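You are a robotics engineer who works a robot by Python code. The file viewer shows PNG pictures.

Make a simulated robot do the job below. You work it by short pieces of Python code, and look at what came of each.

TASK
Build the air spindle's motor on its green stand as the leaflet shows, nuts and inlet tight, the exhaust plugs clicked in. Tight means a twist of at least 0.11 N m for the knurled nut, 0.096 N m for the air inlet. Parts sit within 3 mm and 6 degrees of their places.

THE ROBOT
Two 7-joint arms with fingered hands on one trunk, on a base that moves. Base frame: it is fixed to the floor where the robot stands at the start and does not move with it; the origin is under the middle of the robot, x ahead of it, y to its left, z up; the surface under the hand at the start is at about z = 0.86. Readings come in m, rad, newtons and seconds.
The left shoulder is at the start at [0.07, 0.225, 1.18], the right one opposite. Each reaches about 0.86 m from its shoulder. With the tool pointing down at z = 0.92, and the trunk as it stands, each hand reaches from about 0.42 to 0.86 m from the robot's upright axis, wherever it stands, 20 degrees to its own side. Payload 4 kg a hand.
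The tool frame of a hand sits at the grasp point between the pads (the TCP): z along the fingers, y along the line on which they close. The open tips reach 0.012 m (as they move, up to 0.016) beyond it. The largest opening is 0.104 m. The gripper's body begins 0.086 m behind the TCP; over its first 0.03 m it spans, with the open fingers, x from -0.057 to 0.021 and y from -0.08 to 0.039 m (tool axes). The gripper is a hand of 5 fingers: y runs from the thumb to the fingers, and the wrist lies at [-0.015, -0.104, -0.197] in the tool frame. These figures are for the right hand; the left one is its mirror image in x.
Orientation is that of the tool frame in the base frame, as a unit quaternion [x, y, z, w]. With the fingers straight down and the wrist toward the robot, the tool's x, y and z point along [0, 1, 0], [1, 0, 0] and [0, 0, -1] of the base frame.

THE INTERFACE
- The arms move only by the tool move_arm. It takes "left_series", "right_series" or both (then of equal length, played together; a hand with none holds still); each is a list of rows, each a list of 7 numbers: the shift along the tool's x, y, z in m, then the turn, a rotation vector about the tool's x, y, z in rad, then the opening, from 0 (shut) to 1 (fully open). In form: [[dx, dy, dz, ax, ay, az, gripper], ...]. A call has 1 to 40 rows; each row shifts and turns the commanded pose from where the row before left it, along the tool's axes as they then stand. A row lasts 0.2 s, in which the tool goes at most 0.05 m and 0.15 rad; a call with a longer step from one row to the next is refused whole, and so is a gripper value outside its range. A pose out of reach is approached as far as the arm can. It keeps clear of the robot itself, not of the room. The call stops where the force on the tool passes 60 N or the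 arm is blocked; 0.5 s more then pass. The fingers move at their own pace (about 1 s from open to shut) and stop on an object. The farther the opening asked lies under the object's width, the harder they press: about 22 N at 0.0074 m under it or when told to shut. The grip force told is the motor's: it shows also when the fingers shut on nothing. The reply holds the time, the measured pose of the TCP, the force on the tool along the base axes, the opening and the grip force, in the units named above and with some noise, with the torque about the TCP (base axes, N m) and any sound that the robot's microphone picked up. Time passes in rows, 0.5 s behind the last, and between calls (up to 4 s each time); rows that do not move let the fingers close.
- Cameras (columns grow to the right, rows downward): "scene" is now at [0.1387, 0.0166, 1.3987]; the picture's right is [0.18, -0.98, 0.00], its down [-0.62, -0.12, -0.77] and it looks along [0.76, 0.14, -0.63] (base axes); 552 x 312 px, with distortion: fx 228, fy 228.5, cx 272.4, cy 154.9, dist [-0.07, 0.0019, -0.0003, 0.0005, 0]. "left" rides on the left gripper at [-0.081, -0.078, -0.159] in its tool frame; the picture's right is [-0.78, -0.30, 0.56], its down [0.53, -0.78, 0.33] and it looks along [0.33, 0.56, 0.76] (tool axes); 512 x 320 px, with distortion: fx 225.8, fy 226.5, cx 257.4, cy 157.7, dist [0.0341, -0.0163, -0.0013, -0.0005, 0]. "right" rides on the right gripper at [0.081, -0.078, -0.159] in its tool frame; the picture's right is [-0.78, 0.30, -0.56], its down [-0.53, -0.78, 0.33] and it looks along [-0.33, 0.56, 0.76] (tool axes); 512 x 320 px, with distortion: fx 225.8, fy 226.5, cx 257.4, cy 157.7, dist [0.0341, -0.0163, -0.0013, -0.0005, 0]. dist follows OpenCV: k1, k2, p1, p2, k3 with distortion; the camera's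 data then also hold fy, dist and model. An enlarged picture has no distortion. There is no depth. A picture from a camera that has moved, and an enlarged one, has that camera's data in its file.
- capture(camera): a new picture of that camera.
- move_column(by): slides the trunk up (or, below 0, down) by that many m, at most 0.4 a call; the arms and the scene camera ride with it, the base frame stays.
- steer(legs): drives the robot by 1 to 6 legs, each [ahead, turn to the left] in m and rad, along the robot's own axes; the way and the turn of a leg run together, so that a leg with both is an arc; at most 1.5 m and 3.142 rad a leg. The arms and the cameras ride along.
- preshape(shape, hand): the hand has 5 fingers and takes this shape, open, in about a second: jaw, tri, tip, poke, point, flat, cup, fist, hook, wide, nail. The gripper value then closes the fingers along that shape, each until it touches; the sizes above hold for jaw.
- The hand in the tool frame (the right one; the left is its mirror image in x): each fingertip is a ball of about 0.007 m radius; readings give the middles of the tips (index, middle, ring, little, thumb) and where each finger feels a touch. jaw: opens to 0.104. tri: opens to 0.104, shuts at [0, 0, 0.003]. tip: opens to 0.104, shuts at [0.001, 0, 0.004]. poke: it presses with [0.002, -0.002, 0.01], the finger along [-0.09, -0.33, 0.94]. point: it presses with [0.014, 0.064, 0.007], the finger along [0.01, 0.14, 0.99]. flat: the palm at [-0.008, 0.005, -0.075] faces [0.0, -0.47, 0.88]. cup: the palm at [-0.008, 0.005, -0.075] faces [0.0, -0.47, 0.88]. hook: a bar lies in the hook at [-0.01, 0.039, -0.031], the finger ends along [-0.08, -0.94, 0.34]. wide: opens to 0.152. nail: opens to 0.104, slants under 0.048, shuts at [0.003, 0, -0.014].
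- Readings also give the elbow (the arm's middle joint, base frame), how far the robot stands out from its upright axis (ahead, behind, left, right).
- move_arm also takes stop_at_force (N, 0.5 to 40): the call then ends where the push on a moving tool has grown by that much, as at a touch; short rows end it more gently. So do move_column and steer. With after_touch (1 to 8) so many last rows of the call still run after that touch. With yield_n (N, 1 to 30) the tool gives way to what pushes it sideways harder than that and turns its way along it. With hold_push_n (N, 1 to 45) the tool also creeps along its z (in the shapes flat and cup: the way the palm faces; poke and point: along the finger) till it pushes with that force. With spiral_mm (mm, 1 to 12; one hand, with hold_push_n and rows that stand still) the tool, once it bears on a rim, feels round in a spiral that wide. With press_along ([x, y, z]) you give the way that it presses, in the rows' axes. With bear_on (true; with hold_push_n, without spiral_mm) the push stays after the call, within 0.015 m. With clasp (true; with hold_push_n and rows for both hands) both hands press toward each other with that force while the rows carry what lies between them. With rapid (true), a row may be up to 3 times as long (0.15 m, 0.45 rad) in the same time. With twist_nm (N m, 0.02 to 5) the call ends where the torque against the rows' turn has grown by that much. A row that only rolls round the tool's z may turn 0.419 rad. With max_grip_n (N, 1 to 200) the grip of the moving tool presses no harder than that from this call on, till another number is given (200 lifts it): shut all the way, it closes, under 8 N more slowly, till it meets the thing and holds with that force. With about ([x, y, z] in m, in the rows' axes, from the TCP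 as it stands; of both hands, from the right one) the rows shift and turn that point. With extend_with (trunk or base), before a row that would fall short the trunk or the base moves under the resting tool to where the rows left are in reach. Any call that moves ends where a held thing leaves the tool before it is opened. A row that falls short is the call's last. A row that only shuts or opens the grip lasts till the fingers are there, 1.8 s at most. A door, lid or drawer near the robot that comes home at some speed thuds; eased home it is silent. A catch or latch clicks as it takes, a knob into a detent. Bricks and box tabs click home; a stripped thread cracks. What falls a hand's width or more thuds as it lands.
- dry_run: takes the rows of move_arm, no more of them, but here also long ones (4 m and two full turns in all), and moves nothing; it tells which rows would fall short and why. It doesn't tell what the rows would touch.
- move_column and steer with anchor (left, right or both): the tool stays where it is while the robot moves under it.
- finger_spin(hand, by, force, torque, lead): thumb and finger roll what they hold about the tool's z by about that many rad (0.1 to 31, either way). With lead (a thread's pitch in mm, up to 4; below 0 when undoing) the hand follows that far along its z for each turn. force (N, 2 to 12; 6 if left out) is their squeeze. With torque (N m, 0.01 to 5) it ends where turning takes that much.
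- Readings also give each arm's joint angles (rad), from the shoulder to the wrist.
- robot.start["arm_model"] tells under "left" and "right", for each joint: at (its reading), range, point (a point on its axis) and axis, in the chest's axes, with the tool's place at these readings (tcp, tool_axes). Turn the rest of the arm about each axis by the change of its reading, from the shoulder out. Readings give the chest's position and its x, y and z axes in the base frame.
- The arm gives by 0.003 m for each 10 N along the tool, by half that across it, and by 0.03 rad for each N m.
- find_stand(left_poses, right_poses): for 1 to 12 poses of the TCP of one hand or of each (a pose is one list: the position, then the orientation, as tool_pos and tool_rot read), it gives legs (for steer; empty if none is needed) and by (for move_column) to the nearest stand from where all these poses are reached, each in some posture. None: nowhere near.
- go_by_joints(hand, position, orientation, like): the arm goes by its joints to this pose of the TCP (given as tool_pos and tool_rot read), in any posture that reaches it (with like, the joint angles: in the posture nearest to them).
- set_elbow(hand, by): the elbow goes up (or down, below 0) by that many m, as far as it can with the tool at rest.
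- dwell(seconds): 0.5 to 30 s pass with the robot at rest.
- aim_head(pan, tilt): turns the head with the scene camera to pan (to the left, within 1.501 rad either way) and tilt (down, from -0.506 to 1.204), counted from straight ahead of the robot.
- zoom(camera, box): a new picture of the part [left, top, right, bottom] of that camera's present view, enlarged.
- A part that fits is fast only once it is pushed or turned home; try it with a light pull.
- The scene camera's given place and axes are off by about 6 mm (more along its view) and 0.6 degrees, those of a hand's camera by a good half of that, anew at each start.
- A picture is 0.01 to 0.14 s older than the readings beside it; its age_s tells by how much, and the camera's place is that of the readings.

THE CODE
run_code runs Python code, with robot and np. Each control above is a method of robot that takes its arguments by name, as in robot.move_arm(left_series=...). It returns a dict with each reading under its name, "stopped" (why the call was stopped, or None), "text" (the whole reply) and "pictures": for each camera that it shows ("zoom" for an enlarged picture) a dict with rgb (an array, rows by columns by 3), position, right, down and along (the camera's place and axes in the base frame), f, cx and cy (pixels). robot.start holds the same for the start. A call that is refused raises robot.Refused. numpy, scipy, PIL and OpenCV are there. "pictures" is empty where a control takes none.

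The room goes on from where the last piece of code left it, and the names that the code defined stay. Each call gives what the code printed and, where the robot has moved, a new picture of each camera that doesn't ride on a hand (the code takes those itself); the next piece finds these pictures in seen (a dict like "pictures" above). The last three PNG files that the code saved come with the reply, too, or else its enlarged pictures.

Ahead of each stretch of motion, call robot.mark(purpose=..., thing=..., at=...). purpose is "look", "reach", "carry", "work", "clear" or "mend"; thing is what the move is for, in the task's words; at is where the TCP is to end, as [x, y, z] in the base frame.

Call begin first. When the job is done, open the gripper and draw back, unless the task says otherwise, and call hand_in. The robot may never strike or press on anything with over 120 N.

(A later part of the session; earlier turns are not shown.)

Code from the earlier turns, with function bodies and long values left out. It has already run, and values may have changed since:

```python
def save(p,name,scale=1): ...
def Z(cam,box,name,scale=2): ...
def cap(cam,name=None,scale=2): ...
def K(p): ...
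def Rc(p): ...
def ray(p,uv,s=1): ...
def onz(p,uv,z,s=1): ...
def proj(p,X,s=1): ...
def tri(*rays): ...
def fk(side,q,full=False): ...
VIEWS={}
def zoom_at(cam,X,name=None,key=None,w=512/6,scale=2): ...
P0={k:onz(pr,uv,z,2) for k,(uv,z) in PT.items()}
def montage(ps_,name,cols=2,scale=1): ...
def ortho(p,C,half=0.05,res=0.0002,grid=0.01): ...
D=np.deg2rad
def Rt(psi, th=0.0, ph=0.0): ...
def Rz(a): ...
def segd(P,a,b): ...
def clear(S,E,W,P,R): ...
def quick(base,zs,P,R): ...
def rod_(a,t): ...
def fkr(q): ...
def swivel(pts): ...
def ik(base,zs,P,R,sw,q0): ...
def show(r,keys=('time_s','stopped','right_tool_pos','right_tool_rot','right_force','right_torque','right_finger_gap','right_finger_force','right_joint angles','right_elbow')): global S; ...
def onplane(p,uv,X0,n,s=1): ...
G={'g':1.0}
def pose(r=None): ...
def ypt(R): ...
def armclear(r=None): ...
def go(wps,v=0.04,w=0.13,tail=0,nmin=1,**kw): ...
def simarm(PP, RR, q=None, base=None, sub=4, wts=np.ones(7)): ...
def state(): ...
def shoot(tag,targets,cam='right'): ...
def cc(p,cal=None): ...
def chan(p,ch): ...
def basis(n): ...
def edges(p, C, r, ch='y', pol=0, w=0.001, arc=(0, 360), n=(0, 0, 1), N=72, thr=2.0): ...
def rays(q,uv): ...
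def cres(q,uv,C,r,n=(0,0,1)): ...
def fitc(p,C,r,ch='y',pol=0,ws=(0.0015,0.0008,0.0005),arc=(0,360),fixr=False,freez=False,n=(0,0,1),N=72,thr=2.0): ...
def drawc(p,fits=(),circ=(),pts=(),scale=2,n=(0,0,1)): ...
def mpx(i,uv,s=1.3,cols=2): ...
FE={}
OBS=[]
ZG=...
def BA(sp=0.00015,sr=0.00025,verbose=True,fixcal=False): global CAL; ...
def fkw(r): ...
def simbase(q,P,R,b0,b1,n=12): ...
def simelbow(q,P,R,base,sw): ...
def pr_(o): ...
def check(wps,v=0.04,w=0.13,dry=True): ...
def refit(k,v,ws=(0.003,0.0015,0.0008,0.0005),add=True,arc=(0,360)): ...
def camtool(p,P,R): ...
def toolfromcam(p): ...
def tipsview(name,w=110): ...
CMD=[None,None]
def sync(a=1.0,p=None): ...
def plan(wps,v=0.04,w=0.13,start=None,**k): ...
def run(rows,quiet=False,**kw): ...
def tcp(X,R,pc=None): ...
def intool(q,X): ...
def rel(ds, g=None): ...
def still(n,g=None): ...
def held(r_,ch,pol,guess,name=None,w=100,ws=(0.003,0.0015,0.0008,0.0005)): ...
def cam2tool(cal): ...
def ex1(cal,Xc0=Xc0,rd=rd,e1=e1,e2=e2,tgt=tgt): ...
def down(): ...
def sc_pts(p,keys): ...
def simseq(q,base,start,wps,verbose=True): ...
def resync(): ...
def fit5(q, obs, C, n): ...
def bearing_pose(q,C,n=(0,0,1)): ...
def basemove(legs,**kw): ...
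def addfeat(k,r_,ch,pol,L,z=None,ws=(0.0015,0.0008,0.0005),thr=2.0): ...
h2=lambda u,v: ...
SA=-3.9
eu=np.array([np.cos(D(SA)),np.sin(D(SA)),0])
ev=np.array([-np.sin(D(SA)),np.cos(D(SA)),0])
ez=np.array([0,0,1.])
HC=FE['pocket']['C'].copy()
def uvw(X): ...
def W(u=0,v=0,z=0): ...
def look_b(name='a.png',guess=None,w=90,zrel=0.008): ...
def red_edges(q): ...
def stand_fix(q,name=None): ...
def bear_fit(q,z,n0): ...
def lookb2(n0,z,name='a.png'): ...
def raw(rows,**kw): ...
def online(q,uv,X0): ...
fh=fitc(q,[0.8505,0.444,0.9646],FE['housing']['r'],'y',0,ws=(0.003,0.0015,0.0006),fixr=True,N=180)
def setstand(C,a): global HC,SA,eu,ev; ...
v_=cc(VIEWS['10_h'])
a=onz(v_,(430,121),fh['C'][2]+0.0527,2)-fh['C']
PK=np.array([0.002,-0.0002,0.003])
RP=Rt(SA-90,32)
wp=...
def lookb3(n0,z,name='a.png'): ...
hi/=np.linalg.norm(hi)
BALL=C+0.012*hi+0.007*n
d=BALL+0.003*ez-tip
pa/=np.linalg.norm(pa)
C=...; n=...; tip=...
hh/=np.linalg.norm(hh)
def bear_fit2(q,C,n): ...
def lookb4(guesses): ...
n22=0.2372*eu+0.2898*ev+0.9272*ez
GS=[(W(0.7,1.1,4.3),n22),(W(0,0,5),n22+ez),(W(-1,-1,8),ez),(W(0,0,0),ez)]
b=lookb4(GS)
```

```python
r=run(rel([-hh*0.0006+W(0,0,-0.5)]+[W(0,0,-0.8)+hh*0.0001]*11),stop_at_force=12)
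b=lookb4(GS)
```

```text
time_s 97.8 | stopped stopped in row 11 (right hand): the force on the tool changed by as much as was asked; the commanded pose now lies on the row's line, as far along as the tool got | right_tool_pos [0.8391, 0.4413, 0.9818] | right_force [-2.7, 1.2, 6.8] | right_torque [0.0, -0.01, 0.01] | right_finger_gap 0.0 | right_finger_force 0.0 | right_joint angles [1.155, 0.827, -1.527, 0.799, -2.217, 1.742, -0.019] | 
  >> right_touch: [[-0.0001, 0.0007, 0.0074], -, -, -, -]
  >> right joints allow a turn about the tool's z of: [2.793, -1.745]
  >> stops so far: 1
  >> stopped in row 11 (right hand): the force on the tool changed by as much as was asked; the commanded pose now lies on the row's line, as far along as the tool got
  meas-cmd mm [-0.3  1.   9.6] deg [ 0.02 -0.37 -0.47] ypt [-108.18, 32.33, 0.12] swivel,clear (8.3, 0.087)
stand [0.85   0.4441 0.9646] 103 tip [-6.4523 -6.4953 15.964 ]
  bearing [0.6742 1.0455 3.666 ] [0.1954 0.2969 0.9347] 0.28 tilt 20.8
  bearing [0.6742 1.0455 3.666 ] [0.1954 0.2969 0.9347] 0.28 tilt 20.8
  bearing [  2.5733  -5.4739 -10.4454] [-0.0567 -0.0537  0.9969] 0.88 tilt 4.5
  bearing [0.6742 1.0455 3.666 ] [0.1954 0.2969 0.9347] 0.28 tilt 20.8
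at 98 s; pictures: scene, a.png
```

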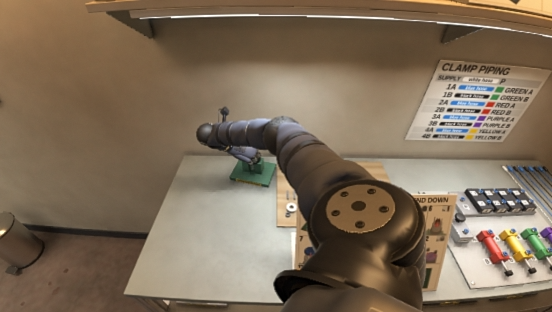

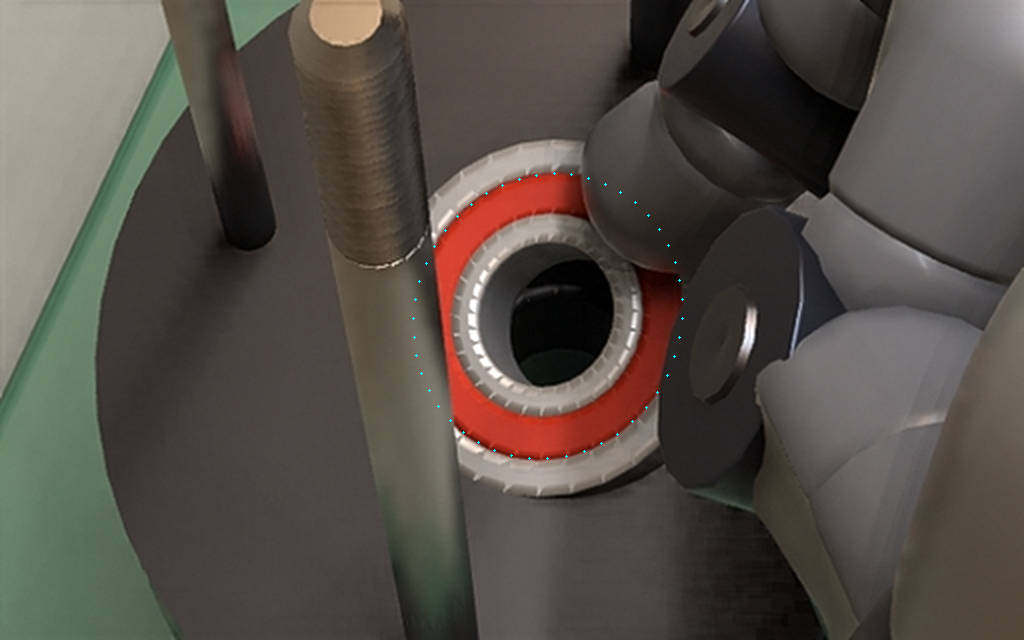

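```python
r=run(rel([hh*0.0006+W(0,0,-0.45)]*7)+still(2),stop_at_force=12)
b=lookb4(GS)
```

```text
time_s 99.9 | stopped None | right_tool_pos [0.8351, 0.4389, 0.9763] | right_force [-0.1, -0.3, 1.5] | right_torque [-0.01, 0.02, 0.03] | right_finger_gap 0.0 | right_finger_force 0.1 | right_joint angles [1.143, 0.843, -1.527, 0.833, -2.213, 1.74, -0.007] | 
  >> right_mean force: [-0.48, -0.86, 0.57]
  >> right_touch: [[-0.0015, 0.0002, 0.0082], -, -, -, -]
  >> right joints allow a turn about the tool's z of: [2.793, -1.745]
  >> stops so far: 1
  meas-cmd mm [-0.8  0.9 -2.4] deg [-0.01  0.03 -0.12] ypt [-107.84, 31.96, -0.04] swivel,clear (8.6, 0.085)
stand [0.8509 0.4447 0.9646] 88 tip [ -9.0612 -11.7611  11.6634]
  bearing [0.0284 1.5432 4.8874] [0.1693 0.3278 0.9295] 0.28 tilt 21.7
  bearing [0.0284 1.5432 4.8874] [0.1693 0.3278 0.9295] 0.28 tilt 21.7
  bearing [-2.1404  4.6675 19.77  ] [ 0.3478 -0.0351  0.9369] 1.21 tilt 20.5
  bearing [0.0284 1.5432 4.8874] [0.1693 0.3278 0.9295] 0.28 tilt 21.7
at 100 s; pictures: scene, a.png
```

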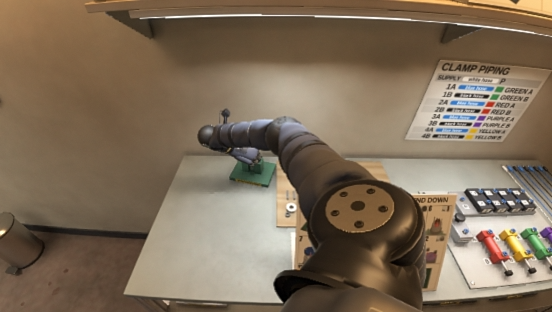

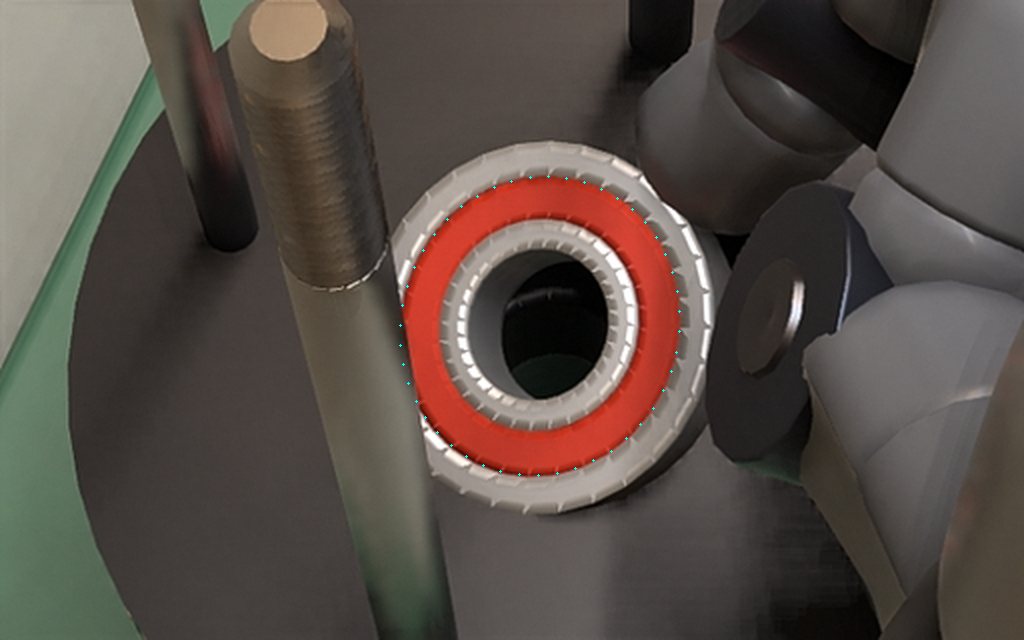

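```python
def tipnow():
    q=zoom_at('right',HC,w=130); fh=stand_fix(q); Pq,Rq=toolfromcam(q); return uvw(Pq+Rq@PK-fh['C'])*1e3
t=tipnow(); d=np.array([-3.1,-7.3,19.0])-t; print(t,d)
n=b[1]; pa=-(n*0.7+ez*0.3); pa/=np.linalg.norm(pa)
d=d+np.array([0.2,0.4,0])
r=run(rel([W(-0.5,-0.3,4),W(d[0]*0.4,d[1]*0.4,d[2]-3.5),W(d[0]*0.6+0.5,d[1]*0.6+0.3,-0.5)]),stop_at_force=5)
print(tipnow())
r=run(still(22),hold_push_n=18,press_along=[float(x) for x in CMD[1].T@pa])
GS=[(W(0.3,1.4,4.5),b[1]),(W(0,0,5),b[1]+ez),(W(0,0,0),ez)]
b2_=lookb4(GS); print(r['right_fingertips'][0])
```

```text
[ -9.0606 -11.7795  11.6634] [5.9606 4.4795 7.3366]
time_s 101.0 | stopped None | right_tool_pos [0.8425, 0.439, 0.985] | right_force [0.2, -0.3, -0.2] | right_torque [0.02, 0.0, 0.0] | right_finger_gap 0.0 | right_finger_force 0.2 | right_joint angles [1.162, 0.833, -1.529, 0.799, -2.217, 1.742, -0.035] | 
  >> right_touch: [[-0.0032, 0.0008, 0.0092], -, -, -, -]
  >> right joints allow a turn about the tool's z of: [2.793, -1.745]
  >> stops so far: 1
  meas-cmd mm [-0.7 -1.8 -1. ] deg [-0.05  0.04 -0.01] ypt [-107.73, 31.97, -0.07] swivel,clear (8.3, 0.089)
[-3.3632 -7.4723 18.857 ]
time_s 106.0 | stopped None | right_tool_pos [0.8364, 0.4357, 0.9763] | right_force [-0.7, -0.1, 14.4] | right_torque [-0.17, 0.0, 0.0] | right_finger_gap 0.0 | right_finger_force 0.0 | right_joint angles [1.143, 0.826, -1.531, 0.791, -2.218, 1.728, -0.019] | 
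  >> right_mean force: [2.55, -0.41, 15.74]
  >> right_touch: [[-0.0029, 0.0073, 0.01], -, -, -, -]
  >> right joints allow a turn about the tool's z of: [2.793, -1.745]
  >> stops so far: 1
  meas-cmd mm [-6.8 -5.1 -9.7] deg [-0.22 -0.56 -0.16] ypt [-107.88, 32.58, -0.05] swivel,clear (8.9, 0.085)
stand [0.8509 0.4429 0.9646] 101 tip [ -6.5898 -12.1537  11.8324]
  bearing [0.155  1.57   5.0191] [0.153  0.362  0.9195] 0.21 tilt 23.1
  bearing [0.155  1.57   5.0191] [0.153  0.362  0.9195] 0.21 tilt 23.1
  bearing [0.155  1.57   5.0191] [0.153  0.362  0.9195] 0.21 tilt 23.1
[0.0015, 0.0039, 0.0043]
at 106 s; pictures: scene, a.png
```

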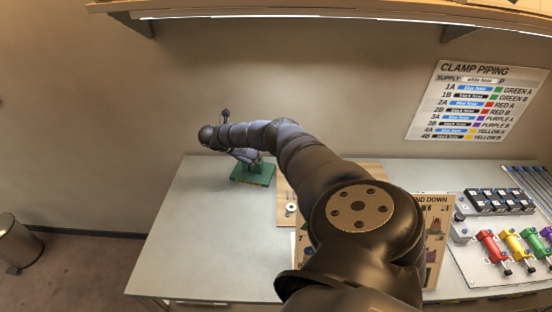

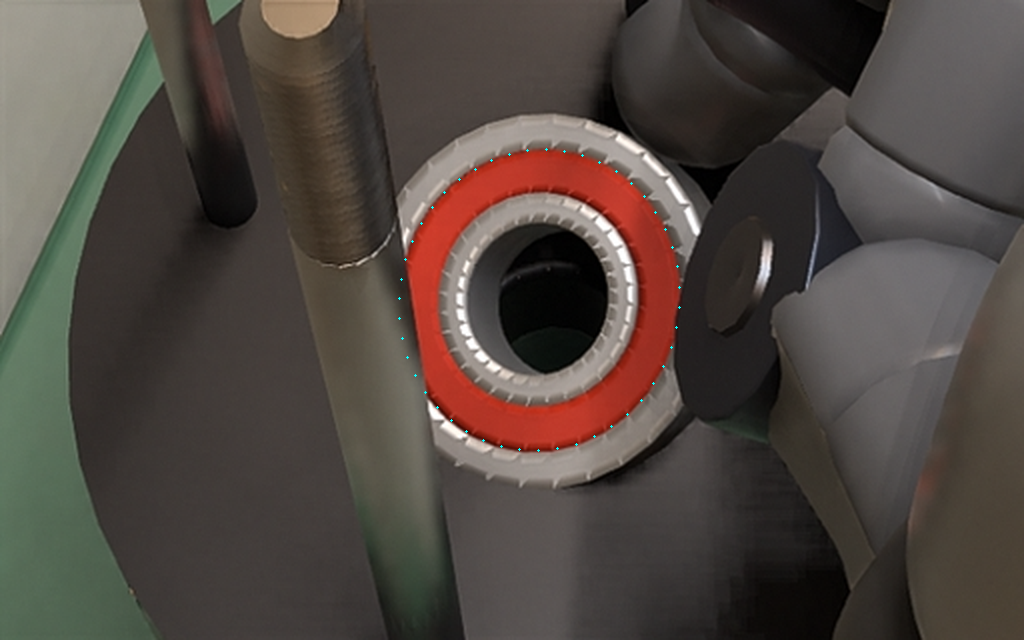

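```python
r=run(rel([W(0.5,0.5,5),W(0,1,7),W(0,1,5)]))
resync()
RP=Rt(SA-84,38)
t=tipnow(); print(t)
tgt=CMD[0]+CMD[1]@PK+W(*(np.array([0.0,2.0,20.0])-t))
r=go([(tcp(tgt,RP,PK),RP,None)],v=0.006,w=0.04,tail=1)
b=lookb4([(W(0.15,1.57,5.0),b2_[1])]); print(r['right_fingertips'][0])
```

```text
time_s 107.2 | stopped None | right_tool_pos [0.8389, 0.4402, 0.9852] | right_force [0.0, 0.6, 0.6] | right_torque [-0.01, -0.03, -0.04] | right_finger_gap 0.0 | right_finger_force 0.1 | right_joint angles [1.162, 0.841, -1.527, 0.817, -2.213, 1.747, -0.024] | 
  >> right joints allow a turn about the tool's z of: [2.793, -1.745]
  >> stops so far: 1
  meas-cmd mm [ 1.3  2.3 -8.1] deg [ 0.43  0.41 -0.02] ypt [-107.9, 32.06, 0.23] swivel,clear (8.2, 0.089)
[-5.1844 -7.9326 20.6625]
time_s 108.7 | stopped None | right_tool_pos [0.8493, 0.4465, 0.9846] | right_force [-0.3, -0.2, 0.6] | right_torque [0.0, -0.01, -0.01] | right_finger_gap 0.0 | right_finger_force 0.0 | right_joint angles [1.154, 0.86, -1.576, 0.911, -2.307, 1.705, 0.026] | 
  >> right joints allow a turn about the tool's z of: [2.793, -1.571]
  >> stops so far: 1
  meas-cmd mm [ 1.9 -1.1 -0.4] deg [-0.24  0.13  0.03] ypt [-101.62, 37.92, -0.26] swivel,clear (10.5, 0.087)
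stand [0.8508 0.4459 0.9646] 93 tip [ 0.6943  1.3965 18.9518]
  bearing [0.2957 1.5957 4.9856] [0.1825 0.3732 0.9096] 0.21 tilt 24.5
[0.0026, 0.0002, 0.0035]
at 109 s; pictures: scene, a.png
```

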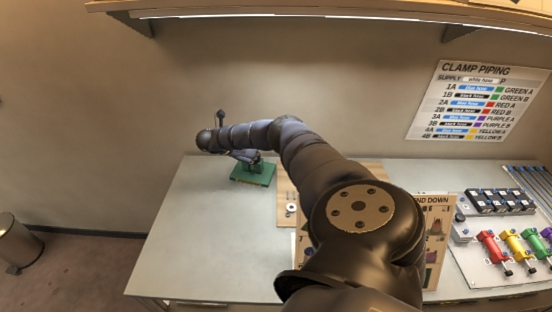

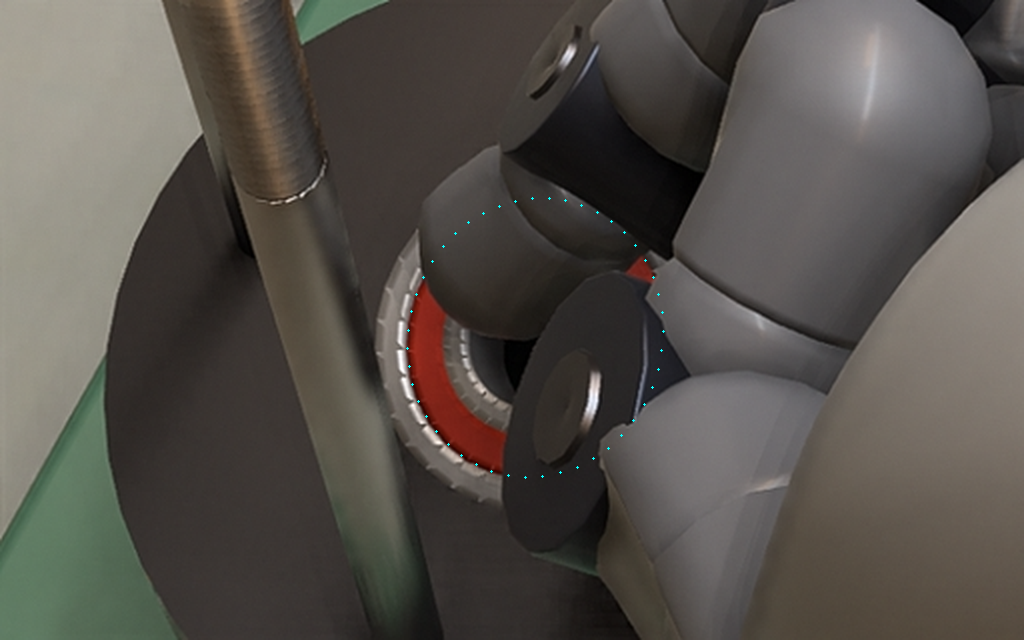

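```python
r=run(rel([W(0,1.2,-2),W(0,0.8,-1.5)]+[W(0,0,-0.8)]*9),stop_at_force=2.2)
b=lookb4([(W(0.15,1.57,5.0),b[1])]); print(r['right_fingertips'][0])
```

```text
time_s 111.7 | stopped stopped in row 11 (right hand): the force on the tool changed by as much as was asked; the commanded pose now lies on the row's line, as far along as the tool got | right_tool_pos [0.8487, 0.4497, 0.9753] | right_force [0.0, 0.2, 2.0] | right_torque [-0.02, 0.01, -0.02] | right_finger_gap 0.0 | right_finger_force 0.0 | right_joint angles [1.14, 0.833, -1.578, 0.866, -2.307, 1.681, 0.024] | 
  >> right_touch: [[-0.0009, 0.0042, 0.0049], -, -, -, -]
  >> right joints allow a turn about the tool's z of: [2.793, -1.571]
  >> stops so far: 1
  >> stopped in row 11 (right hand): the force on the tool changed by as much as was asked; the commanded pose now lies on the row's line, as far along as the tool got
  meas-cmd mm [0.7 0.2 1. ] deg [-0.24  0.13  0.03] ypt [-101.62, 37.92, -0.26] swivel,clear (10.9, 0.083)
stand [0.8519 0.4443 0.9646] 84 tip [-0.2968  4.343  10.328 ]
  bearing [ 1.8739 -0.5576 -0.632 ] [0.2218 0.4625 0.8584] 0.33 tilt 30.9
[0.0016, -0.001, 0.0032]
at 112 s; pictures: scene, a.png
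```

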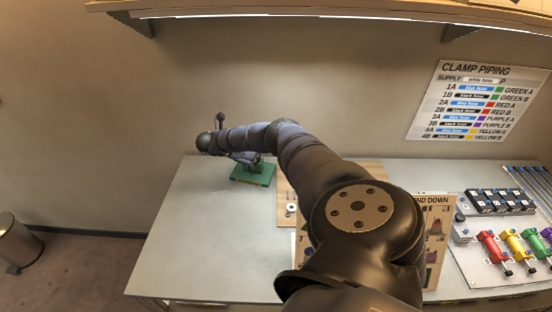

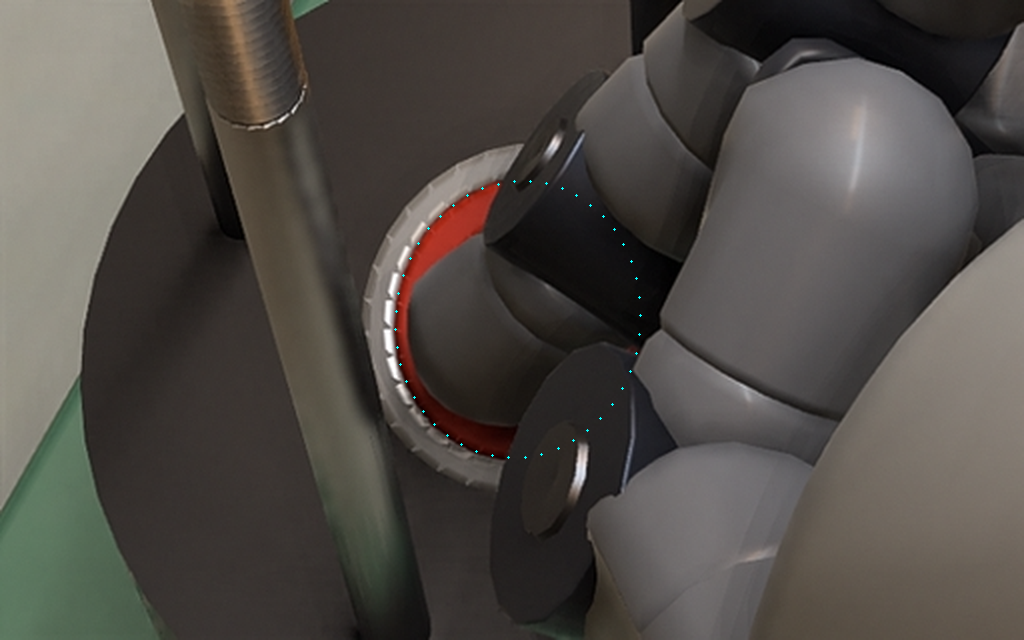

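```python
r=run(rel([W(-0.25,-0.8,0.45)]*6)+still(2),stop_at_force=6)
b=lookb4([(W(0.15,1.57,5.0),0.17*eu+0.36*ev+0.92*ez),(W(0,0,6),0.07*eu+0.15*ev+ez),(W(0,0,0),ez)]); print(r['right_fingertips'][0])
```

```text
time_s 113.8 | stopped None | right_tool_pos [0.8445, 0.4481, 0.9799] | right_force [1.0, 3.3, 5.7] | right_torque [0.0, -0.02, 0.01] | right_finger_gap 0.0 | right_finger_force 0.0 | right_joint angles [1.141, 0.864, -1.576, 0.923, -2.309, 1.696, 0.044] | 
  >> right_mean force: [0.98, 3.2, 3.83]
  >> right_touch: [[-0.0003, 0.0038, 0.0084], -, -, -, -]
  >> right joints allow a turn about the tool's z of: [2.793, -1.571]
  >> stops so far: 1
  meas-cmd mm [-0.6  2.7  1.9] deg [-0.07  0.01  0.22] ypt [-101.43, 38.01, -0.07] swivel,clear (10.8, 0.085)
stand [0.8507 0.4454 0.9646] 92 tip [-2.5131  0.2481 15.3891]
  bearing [ 0.5215 -2.75    1.8179] [-0.1967  0.5502  0.8116] 0.89 tilt 35.8
  bearing [-1.4101 -0.7455  9.6912] [0.0138 0.0026 0.9999] 0.25 tilt 0.8
  bearing [-5.5554  6.0614 26.3776] [0.2127 0.4656 0.8591] 1.25 tilt 30.8
[0.0023, -0.0003, 0.0036]
at 114 s; pictures: scene, a.png
```

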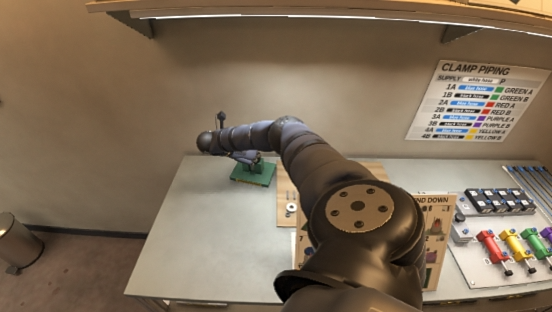

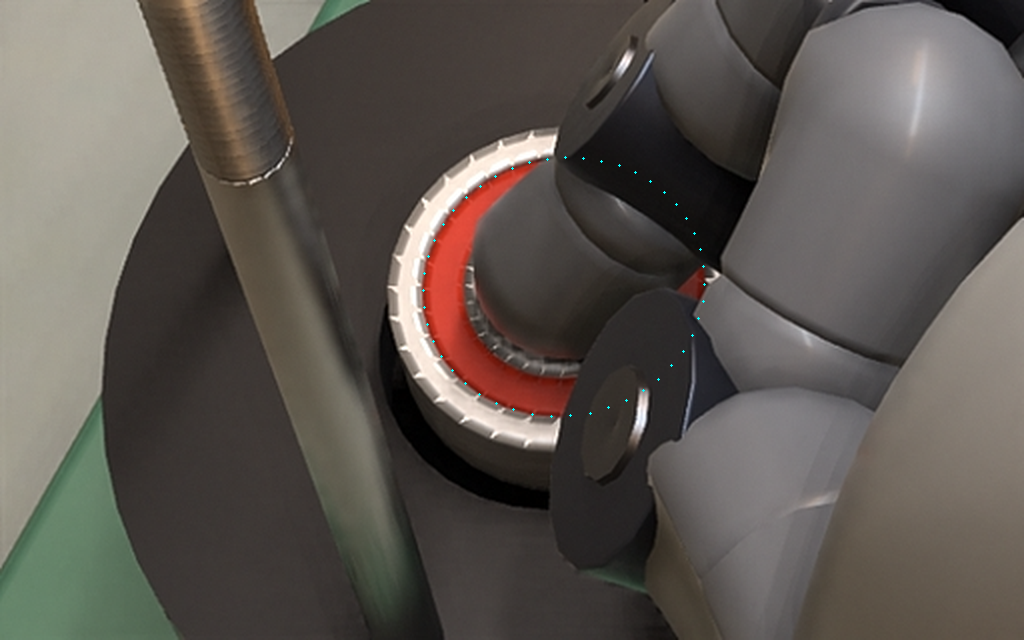

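```python
r=run(rel([W(-0.9,-0.65,0)]*5)+still(2),stop_at_force=6)
def lookflat(guess,name='a.png',z=0.008):
    q=zoom_at('right',HC,w=130); fh=stand_fix(q); q=zoom_at('right',HC+W(-3,-3,4))
    Pq,Rq=toolfromcam(q); tip=Pq+Rq@PK
    f=fitc(q,fh['C']+W(guess[0],guess[1],z*1e3),FE['b2']['r'],'r',-1,ws=(0.003,0.0015,0.0007),fixr=True,N=120)
    C,n,e=bear_fit2(q,f['C'],ez)
    print('stand',fh['C'],fh['n'],'tip',uvw(tip-fh['C'])*1e3,'\n flat fit',uvw(f['C']-fh['C'])*1e3,f['n'],round(f['rms'],2),'free fit',uvw(C-fh['C'])*1e3,'n',uvw(n),round(e,2))
    save({'rgb':drawc(q,[f],circ=[(fh['C'],0.0134)])},name); return uvw(f['C']-fh['C'])*1e3,uvw(tip-fh['C'])*1e3
bc,t=lookflat((-5,-4.5))
```

```text
time_s 115.5 | stopped None | right_tool_pos [0.8408, 0.4441, 0.9819] | right_force [1.0, 0.6, 6.0] | right_torque [-0.06, -0.01, 0.0] | right_finger_gap 0.0 | right_finger_force 0.0 | right_joint angles [1.138, 0.881, -1.576, 0.96, -2.309, 1.712, 0.063] | 
  >> right_mean force: [0.87, 1.39, 6.37]
  >> right_touch: [[0.0015, 0.0073, 0.01], -, -, -, -]
  >> right joints allow a turn about the tool's z of: [2.793, -1.571]
  >> stops so far: 1
  meas-cmd mm [1.  0.5 3.9] deg [-0.24 -0.23 -0.08] ypt [-101.73, 38.27, -0.18] swivel,clear (10.9, 0.085)
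stand [0.8505 0.4446 0.9646] 75 tip [-6.1208 -4.4477 16.7014] 
 flat fit [-4.8236 -5.0115  8.    ] 7 0.33 free fit [-16.5432  11.5229  56.7152] n [0.5009 0.3849 0.7752] 0.85
at 116 s; pictures: scene, a.png
```

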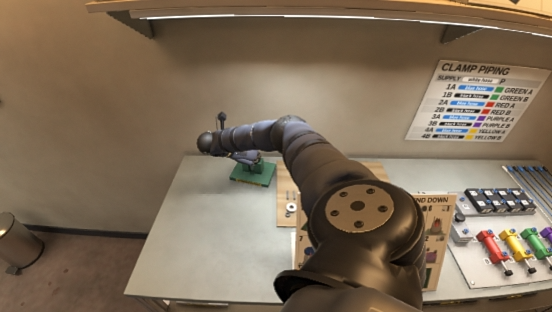

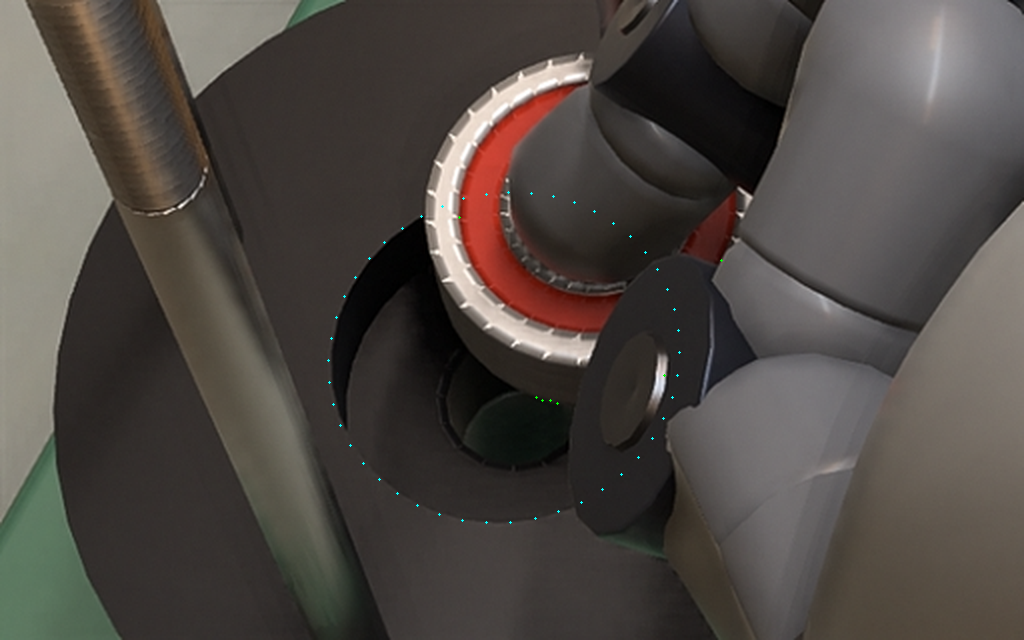

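```python
bc,t=lookflat((-5.5,-9)); print(S['right_fingertips'][0])
```

```text
stand [0.8505 0.4446 0.9646] 74 tip [-6.1292 -4.4388 16.7014] 
 flat fit [ -3.6515 -10.4656   8.    ] 57 0.15 free fit [-4.1866 -9.7863  9.7074] n [0.0063 0.0003 1.    ] 0.27
[0.0023, 0.0042, 0.0033]
at 116 s; pictures: a.png
```

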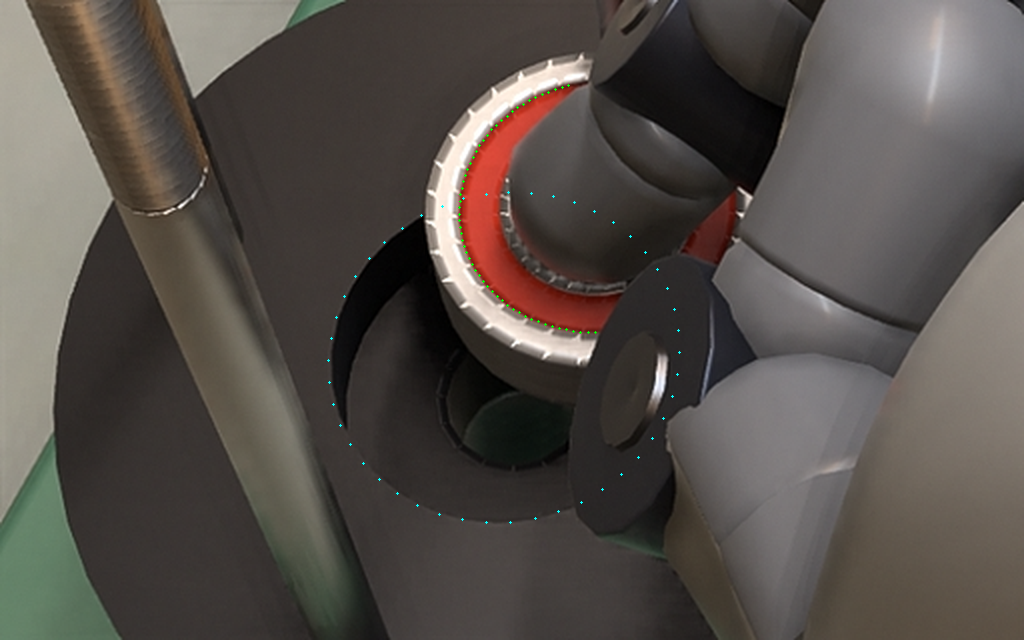

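```python
r=run(rel([W(-1,0.2,0.6),W(-1.2,0.6,0.5),W(-1.2,1.0,0),W(-1,1.2,-0.3),W(-0.8,1.2,-0.3),W(-0.3,1.0,-0.2)])+still(2),stop_at_force=8)
print(S['right_fingertips'][0])
q=zoom_at('right',HC+W(-3,-3,4),'a.png')
```

```text
time_s 117.7 | stopped None | right_tool_pos [0.8359, 0.4488, 0.977] | right_force [-0.5, -0.6, 1.9] | right_torque [0.01, 0.03, 0.01] | right_finger_gap 0.0 | right_finger_force 0.1 | right_joint angles [1.136, 0.866, -1.574, 0.956, -2.306, 1.717, 0.07] | 
  >> right_mean force: [-0.04, -0.43, 2.24]
  >> right_touch: [[-0.0012, -0.0072, 0.0053], -, -, -, -]
  >> right joints allow a turn about the tool's z of: [2.793, -1.571]
  >> stops so far: 1
  meas-cmd mm [-0.3 -1.4 -5.2] deg [-0.26 -0.12  0.03] ypt [-101.62, 38.17, -0.23] swivel,clear (10.5, 0.084)
[0.0039, -0.0071, -0.0003]
at 118 s; pictures: scene, a.png
```

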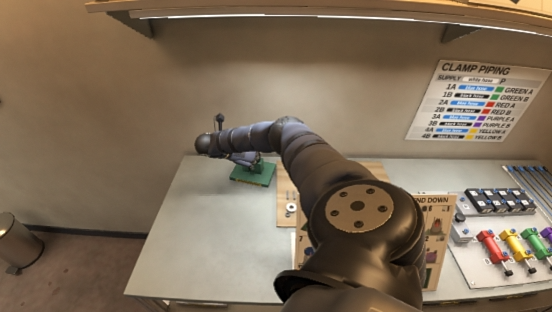

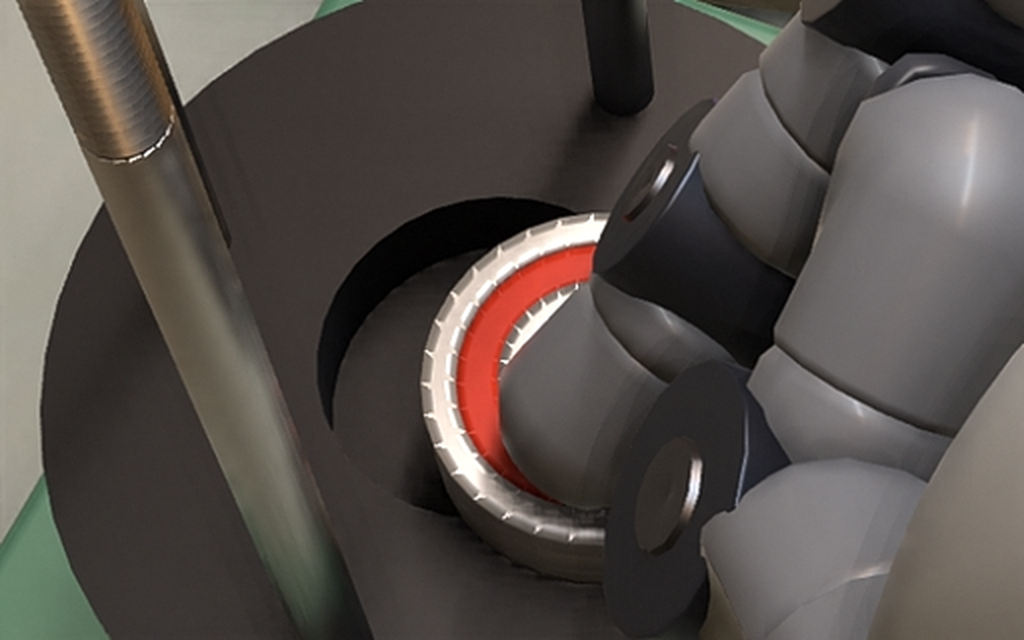

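```python
r=run(rel([W(0,-1,3),W(-1,-1,5),W(-3,0,6)]))
bc,t=lookflat((-9,2))
resync()
RS=Rt(SA-90,14)
wp=[(CMD[0]+W(-35,0,25),None,None),(HC+W(-105,0,95),RS,None)]
check(wp,v=0.035,dry=False); r=go(wp,v=0.035)
r=show(robot.preshape(shape='nail',hand='right')); G['g']=1.0
p=cap('right','b.png')
```

```text
time_s 118.7 | stopped None | right_tool_pos [0.8319, 0.4494, 0.9905] | right_force [0.2, 0.8, 1.0] | right_torque [-0.01, -0.01, 0.01] | right_finger_gap 0.0 | right_finger_force 0.1 | right_joint angles [1.157, 0.897, -1.571, 1.021, -2.304, 1.756, 0.079] | 
  >> right joints allow a turn about the tool's z of: [2.793, -1.571]
  >> stops so far: 1
  meas-cmd mm [ 0.1 -0.2 -0.5] deg [-0.16  0.13  0.18] ypt [-101.47, 37.91, -0.19] swivel,clear (9.8, 0.09)
stand [0.8503 0.4446 0.9646] 109 tip [-15.3966  -1.1187  26.0608] 
 flat fit [-10.8978   2.3151   8.    ] 61 0.12 free fit [-11.7733   3.2833  10.9529] n [ 0.0148 -0.0123  0.9998] 0.26
rows 6 min clr 0.094 max err 0.0061 max elbow z 1.30
   q [ 1.33  0.97 -1.5   1.17 -1.9   2.01 -0.01] sw 2 clr 0.126 err 0.0054 elbow [0.6  0.32 1.3 ]
time_s 120.4 | stopped None | right_tool_pos [0.7484, 0.4762, 1.062] | right_force [0.4, 0.0, -0.1] | right_torque [-0.02, 0.0, 0.0] | right_finger_gap 0.0 | right_finger_force 0.0 | right_joint angles [1.37, 0.972, -1.569, 1.178, -1.861, 2.014, 0.0] | 
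  >> right joints allow a turn about the tool's z of: [2.967, -2.967]
  >> stops so far: 1
  meas-cmd mm [-1.7 -0.8  2.4] deg [ 0.11  0.03 -0.18] ypt [-107.83, 13.93, 0.09] swivel,clear (4.5, 0.133)
time_s 121.3 | stopped None | right_tool_pos [0.7485, 0.4766, 1.0619] | right_tool_rot [0.981, -0.154, 0.12, 0.018] | right_force [0.4, 0.8, 0.3] | right_torque [0.0, 0.01, 0.02] | right_finger_gap 0.0974 | right_finger_force 0.2 | right_joint angles [1.37, 0.972, -1.569, 1.178, -1.862, 2.014, 0.0] | right_elbow [0.5962, 0.3155, 1.3092] | 
  >> stops so far: 1
at 122 s; pictures: scene, a.png, b.png
```

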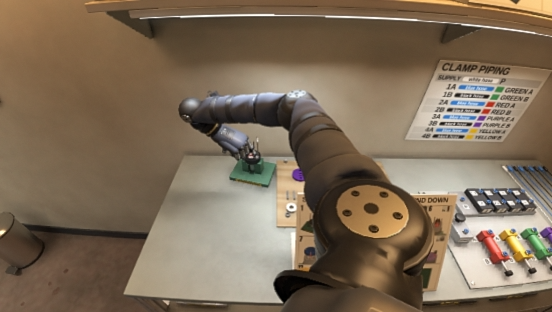

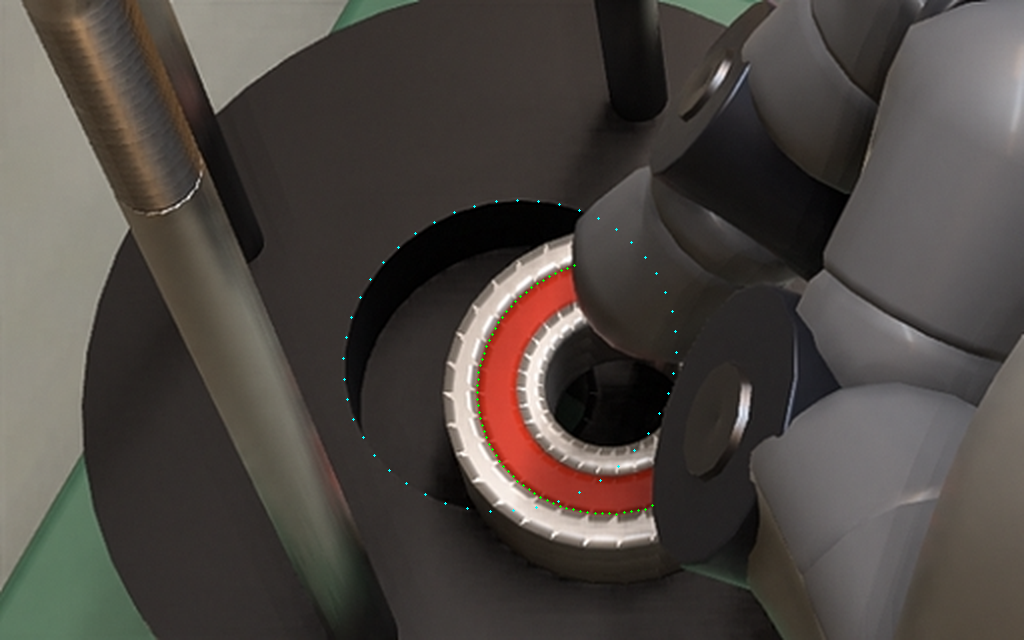

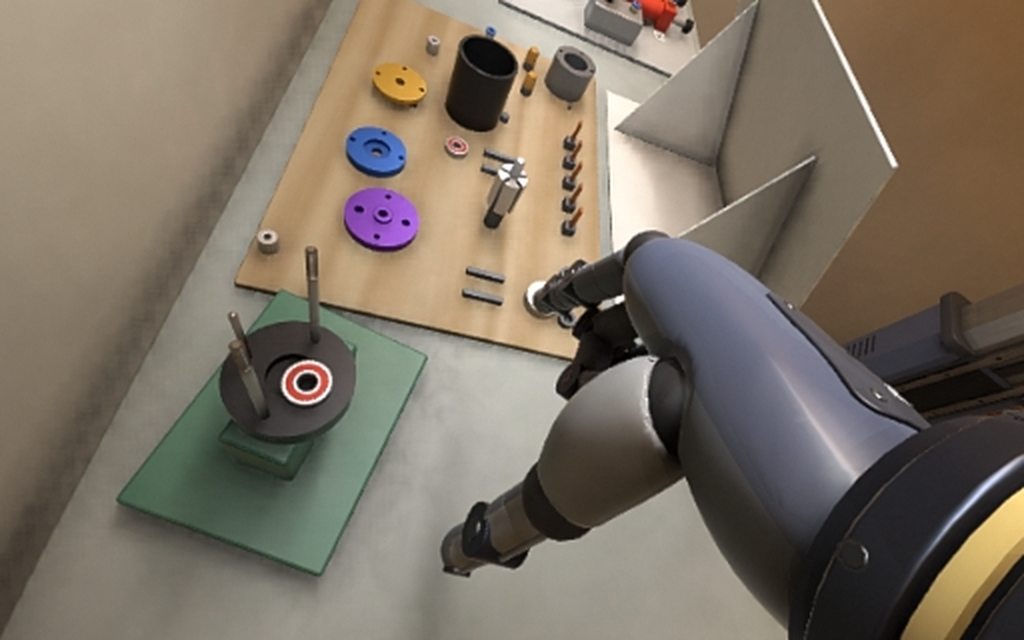

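```python
resync()
qs=shoot('11',{'housing':HC,'rodsR':HC+W(0,-25,80),'rodsL':HC+W(10,15,75),'vanes':[0.617,0.125,0.895],'rotor':[0.7235,0.2197,0.915],'blue':FE['blue_p']['C']+[0,0.02,0],'gold':FE['gold_c']['C'],'cyl':FE['cyl_bore']['C'],'purple':P0['purple'],'b1':FE['b1']['C'],'n1':P0['n1']})
for k,v in [('gold_a','11_gold'),('gold_c','11_gold'),('blue_a','11_blue'),('blue_p','11_blue'),('cyl_bore','11_cyl'),('pur_f','11_purple'),('pur_e','11_purple'),('pur_a','11_purple'),('b1','11_b1')]: refit(k,v)
for k,v in [('pur_e','9_purple'),('blue_a','9_blue'),('blue_p','9_blue')]: refit(k,v)
FE['h2']={'C':HC.copy(),'r':FE['housing']['r'],'ch':'y','pol':0}; ZG['h2']='hous'
f=fitc(VIEWS['11_housing'],HC,FE['housing']['r'],'y',0,ws=(0.003,0.0015,0.0006),N=120); print(f['C'],f['r'],f['n']); OBS.append(('h2','11_housing',f['uv']))
f=fitc(VIEWS['10_h'],HC,FE['housing']['r'],'y',0,ws=(0.003,0.0015,0.0006),N=120); print(f['C'],f['r'],f['n']); OBS.append(('h2','10_h',f['uv']))
BA(0.0008,0.0018)
montage(qs[:4],'a.png',2,1.3); save(qs[4],'b.png',2)
```

```text
gold_a 11_gold ok (array([0.1032, 0.4966, 0.    ]), np.float64(2.89), 72, 0.06)
gold_c 11_gold ok (array([0.1156, 0.4704, 0.    ]), np.float64(5.45), 72, 0.06)
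blue_a 11_blue ok (array([0.1139, 0.4512, 0.    ]), np.float64(2.88), 72, 0.05)
blue_p 11_blue ok (array([0.1153, 0.4328, 0.    ]), np.float64(2.47), 72, 0.06)
cyl_bore 11_cyl ok (array([0.1599, 0.4261, 0.    ]), np.float64(17.86), 72, 0.08)
pur_f 11_purple ok (array([0.1758, 0.2597, 0.    ]), np.float64(4.25), 72, 0.12)
pur_e 11_purple ok (array([0.1645, 0.2904, 0.    ]), np.float64(4.27), 72, 0.18)
pur_a 11_purple ok (array([0.1375, 0.3189, 0.    ]), np.float64(2.88), 72, 0.04)
b1 11_b1 ok (array([0.2365, 0.5094, 0.    ]), np.float64(10.3), 72, 0.11)
pur_e 9_purple ok (array([0.3834, 0.1072, 0.    ]), np.float64(4.28), 72, 0.06)
blue_a 9_blue ok (array([0.4104, 0.0637, 0.    ]), np.float64(2.88), 72, 0.05)
blue_p 9_blue ok (array([0.3607, 0.0623, 0.    ]), np.float64(2.48), 72, 0.04)
[0.8502 0.4445 0.9646] 0.03436445700675461 72
[0.8501 0.4451 0.9646] 0.03449072099321824 79
CAL mm [-0.4754  0.003  -1.9624] deg [-0.006  -0.6627  0.1863] sd [0.3879 0.4307 0.9257] [0.0485 0.0497 0.0605] cost 131.0
b1        [0.7574 0.1204 0.8753] r 10.39 sd 0.40 0.50 0.96 [0.17, 0.15, 0.17, 0.21, 0.15, 0.22]
b2        [ 0.8743 -0.0636  0.8753] r 10.37 sd 0.47 0.53 0.96 [0.18, 0.11, 0.14, 0.14, 0.2]
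gold_a    [0.8557 0.0509 0.8805] r 2.92 sd 0.41 0.48 0.96 [0.18, 0.09, 0.08, 0.16, 0.13, 0.09, 0.09]
gold_p    [0.8291 0.0277 0.8805] r 2.51 sd 0.41 0.49 0.96 [0.14, 0.06, 0.07, 0.13, 0.12, 0.1]
blue_a    [0.8641 0.1586 0.8775] r 2.89 sd 0.39 0.47 0.96 [0.08, 0.13, 0.11, 0.11, 0.05, 0.07, 0.06]
blue_p    [0.836  0.1372 0.8775] r 2.49 sd 0.39 0.47 0.96 [0.1, 0.12, 0.07, 0.08, 0.04, 0.06, 0.05]
cyl_a     [ 0.6363 -0.077   0.9079] r 2.90 sd 0.49 0.60 0.96 [0.07, 0.07, 0.08]
cyl_p     [ 0.6036 -0.0903  0.9079] r 2.50 sd 0.51 0.63 0.96 [0.1, 0.06, 0.07]
cyl_bore  [ 0.6142 -0.0651  0.9079] r 17.88 sd 0.50 0.61 0.96 [0.08, 0.11, 0.09, 0.12, 0.16, 0.09, 0.1]
n2        [ 0.8009 -0.0411  0.8836] r 2.99 sd 0.45 0.53 0.97 [0.36, 0.27]
inlet     [ 0.7354 -0.0576  0.9112] r 6.55 sd 0.46 0.55 0.95 [0.17, 0.25, 0.18, 0.24]
gold_b    [0.8058 0.0544 0.8805] r 2.92 sd 0.41 0.49 0.96 [0.08]
gold_c    [0.8308 0.0526 0.8805] r 5.47 sd 0.41 0.48 0.96 [0.19, 0.14, 0.14, 0.12, 0.11, 0.08, 0.09]
pocket    [0.8697 0.4528 0.9641] r 13.33 sd 0.49 0.53 0.96 [0.1, 0.18, 0.11]
housing   [0.8697 0.4528 0.9641] r 34.43 sd 0.49 0.53 0.96 [0.13, 0.13, 0.2]
pur_a     [0.82   0.2214 0.8775] r 2.87 sd 0.40 0.48 0.96 [0.06, 0.09, 0.06, 0.06]
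pur_b     [0.8229 0.2713 0.8775] r 2.88 sd 0.41 0.48 0.96 [0.1, 0.09, 0.07]
pur_e     [0.8434 0.2451 0.8775] r 4.27 sd 0.40 0.47 0.96 [0.07, 0.1, 0.08, 0.2, 0.06]
pur_f     [0.7995 0.2476 0.8775] r 4.27 sd 0.41 0.48 0.96 [0.05, 0.09, 0.1, 0.1, 0.13]
h2        [0.8501 0.4445 0.9641] r 34.44 sd 0.49 0.53 0.96 [0.11, 0.08]
  view 0 [ 0.26  0.05 -0.92 -0.3  -0.48 -0.15]
  view 1 [ 0.64 -0.39  0.27  1.32 -0.09 -0.28]
  view 10 [-0.09 -0.1   0.91  0.32 -0.07  0.02]
  view 11 [ 0.36 -0.01 -0.31 -0.31 -0.85  0.12]
  view 2 [-0.65 -0.19 -0.11 -0.6   0.62 -0.82]
  view 3 [-0.83  0.13  0.04 -1.58  0.92  2.85]
  view 4 [-0.7   0.96  0.21 -0.34 -0.48  0.17]
  view 5 [ 0.06 -0.69  0.98  1.73  0.71  0.78]
  view 6 [-1.54 -0.76 -0.15  0.14 -1.35 -0.08]
  view 7 [ 1.35  0.38 -0.1  -0.24 -0.3  -0.98]
  view 8 [ 0.87 -0.45 -0.52  1.22  0.46 -1.26]
  view 9 [ 0.02  0.06  0.24 -0.3   0.09 -0.14]
at 122 s; pictures: a.png, b.png
```

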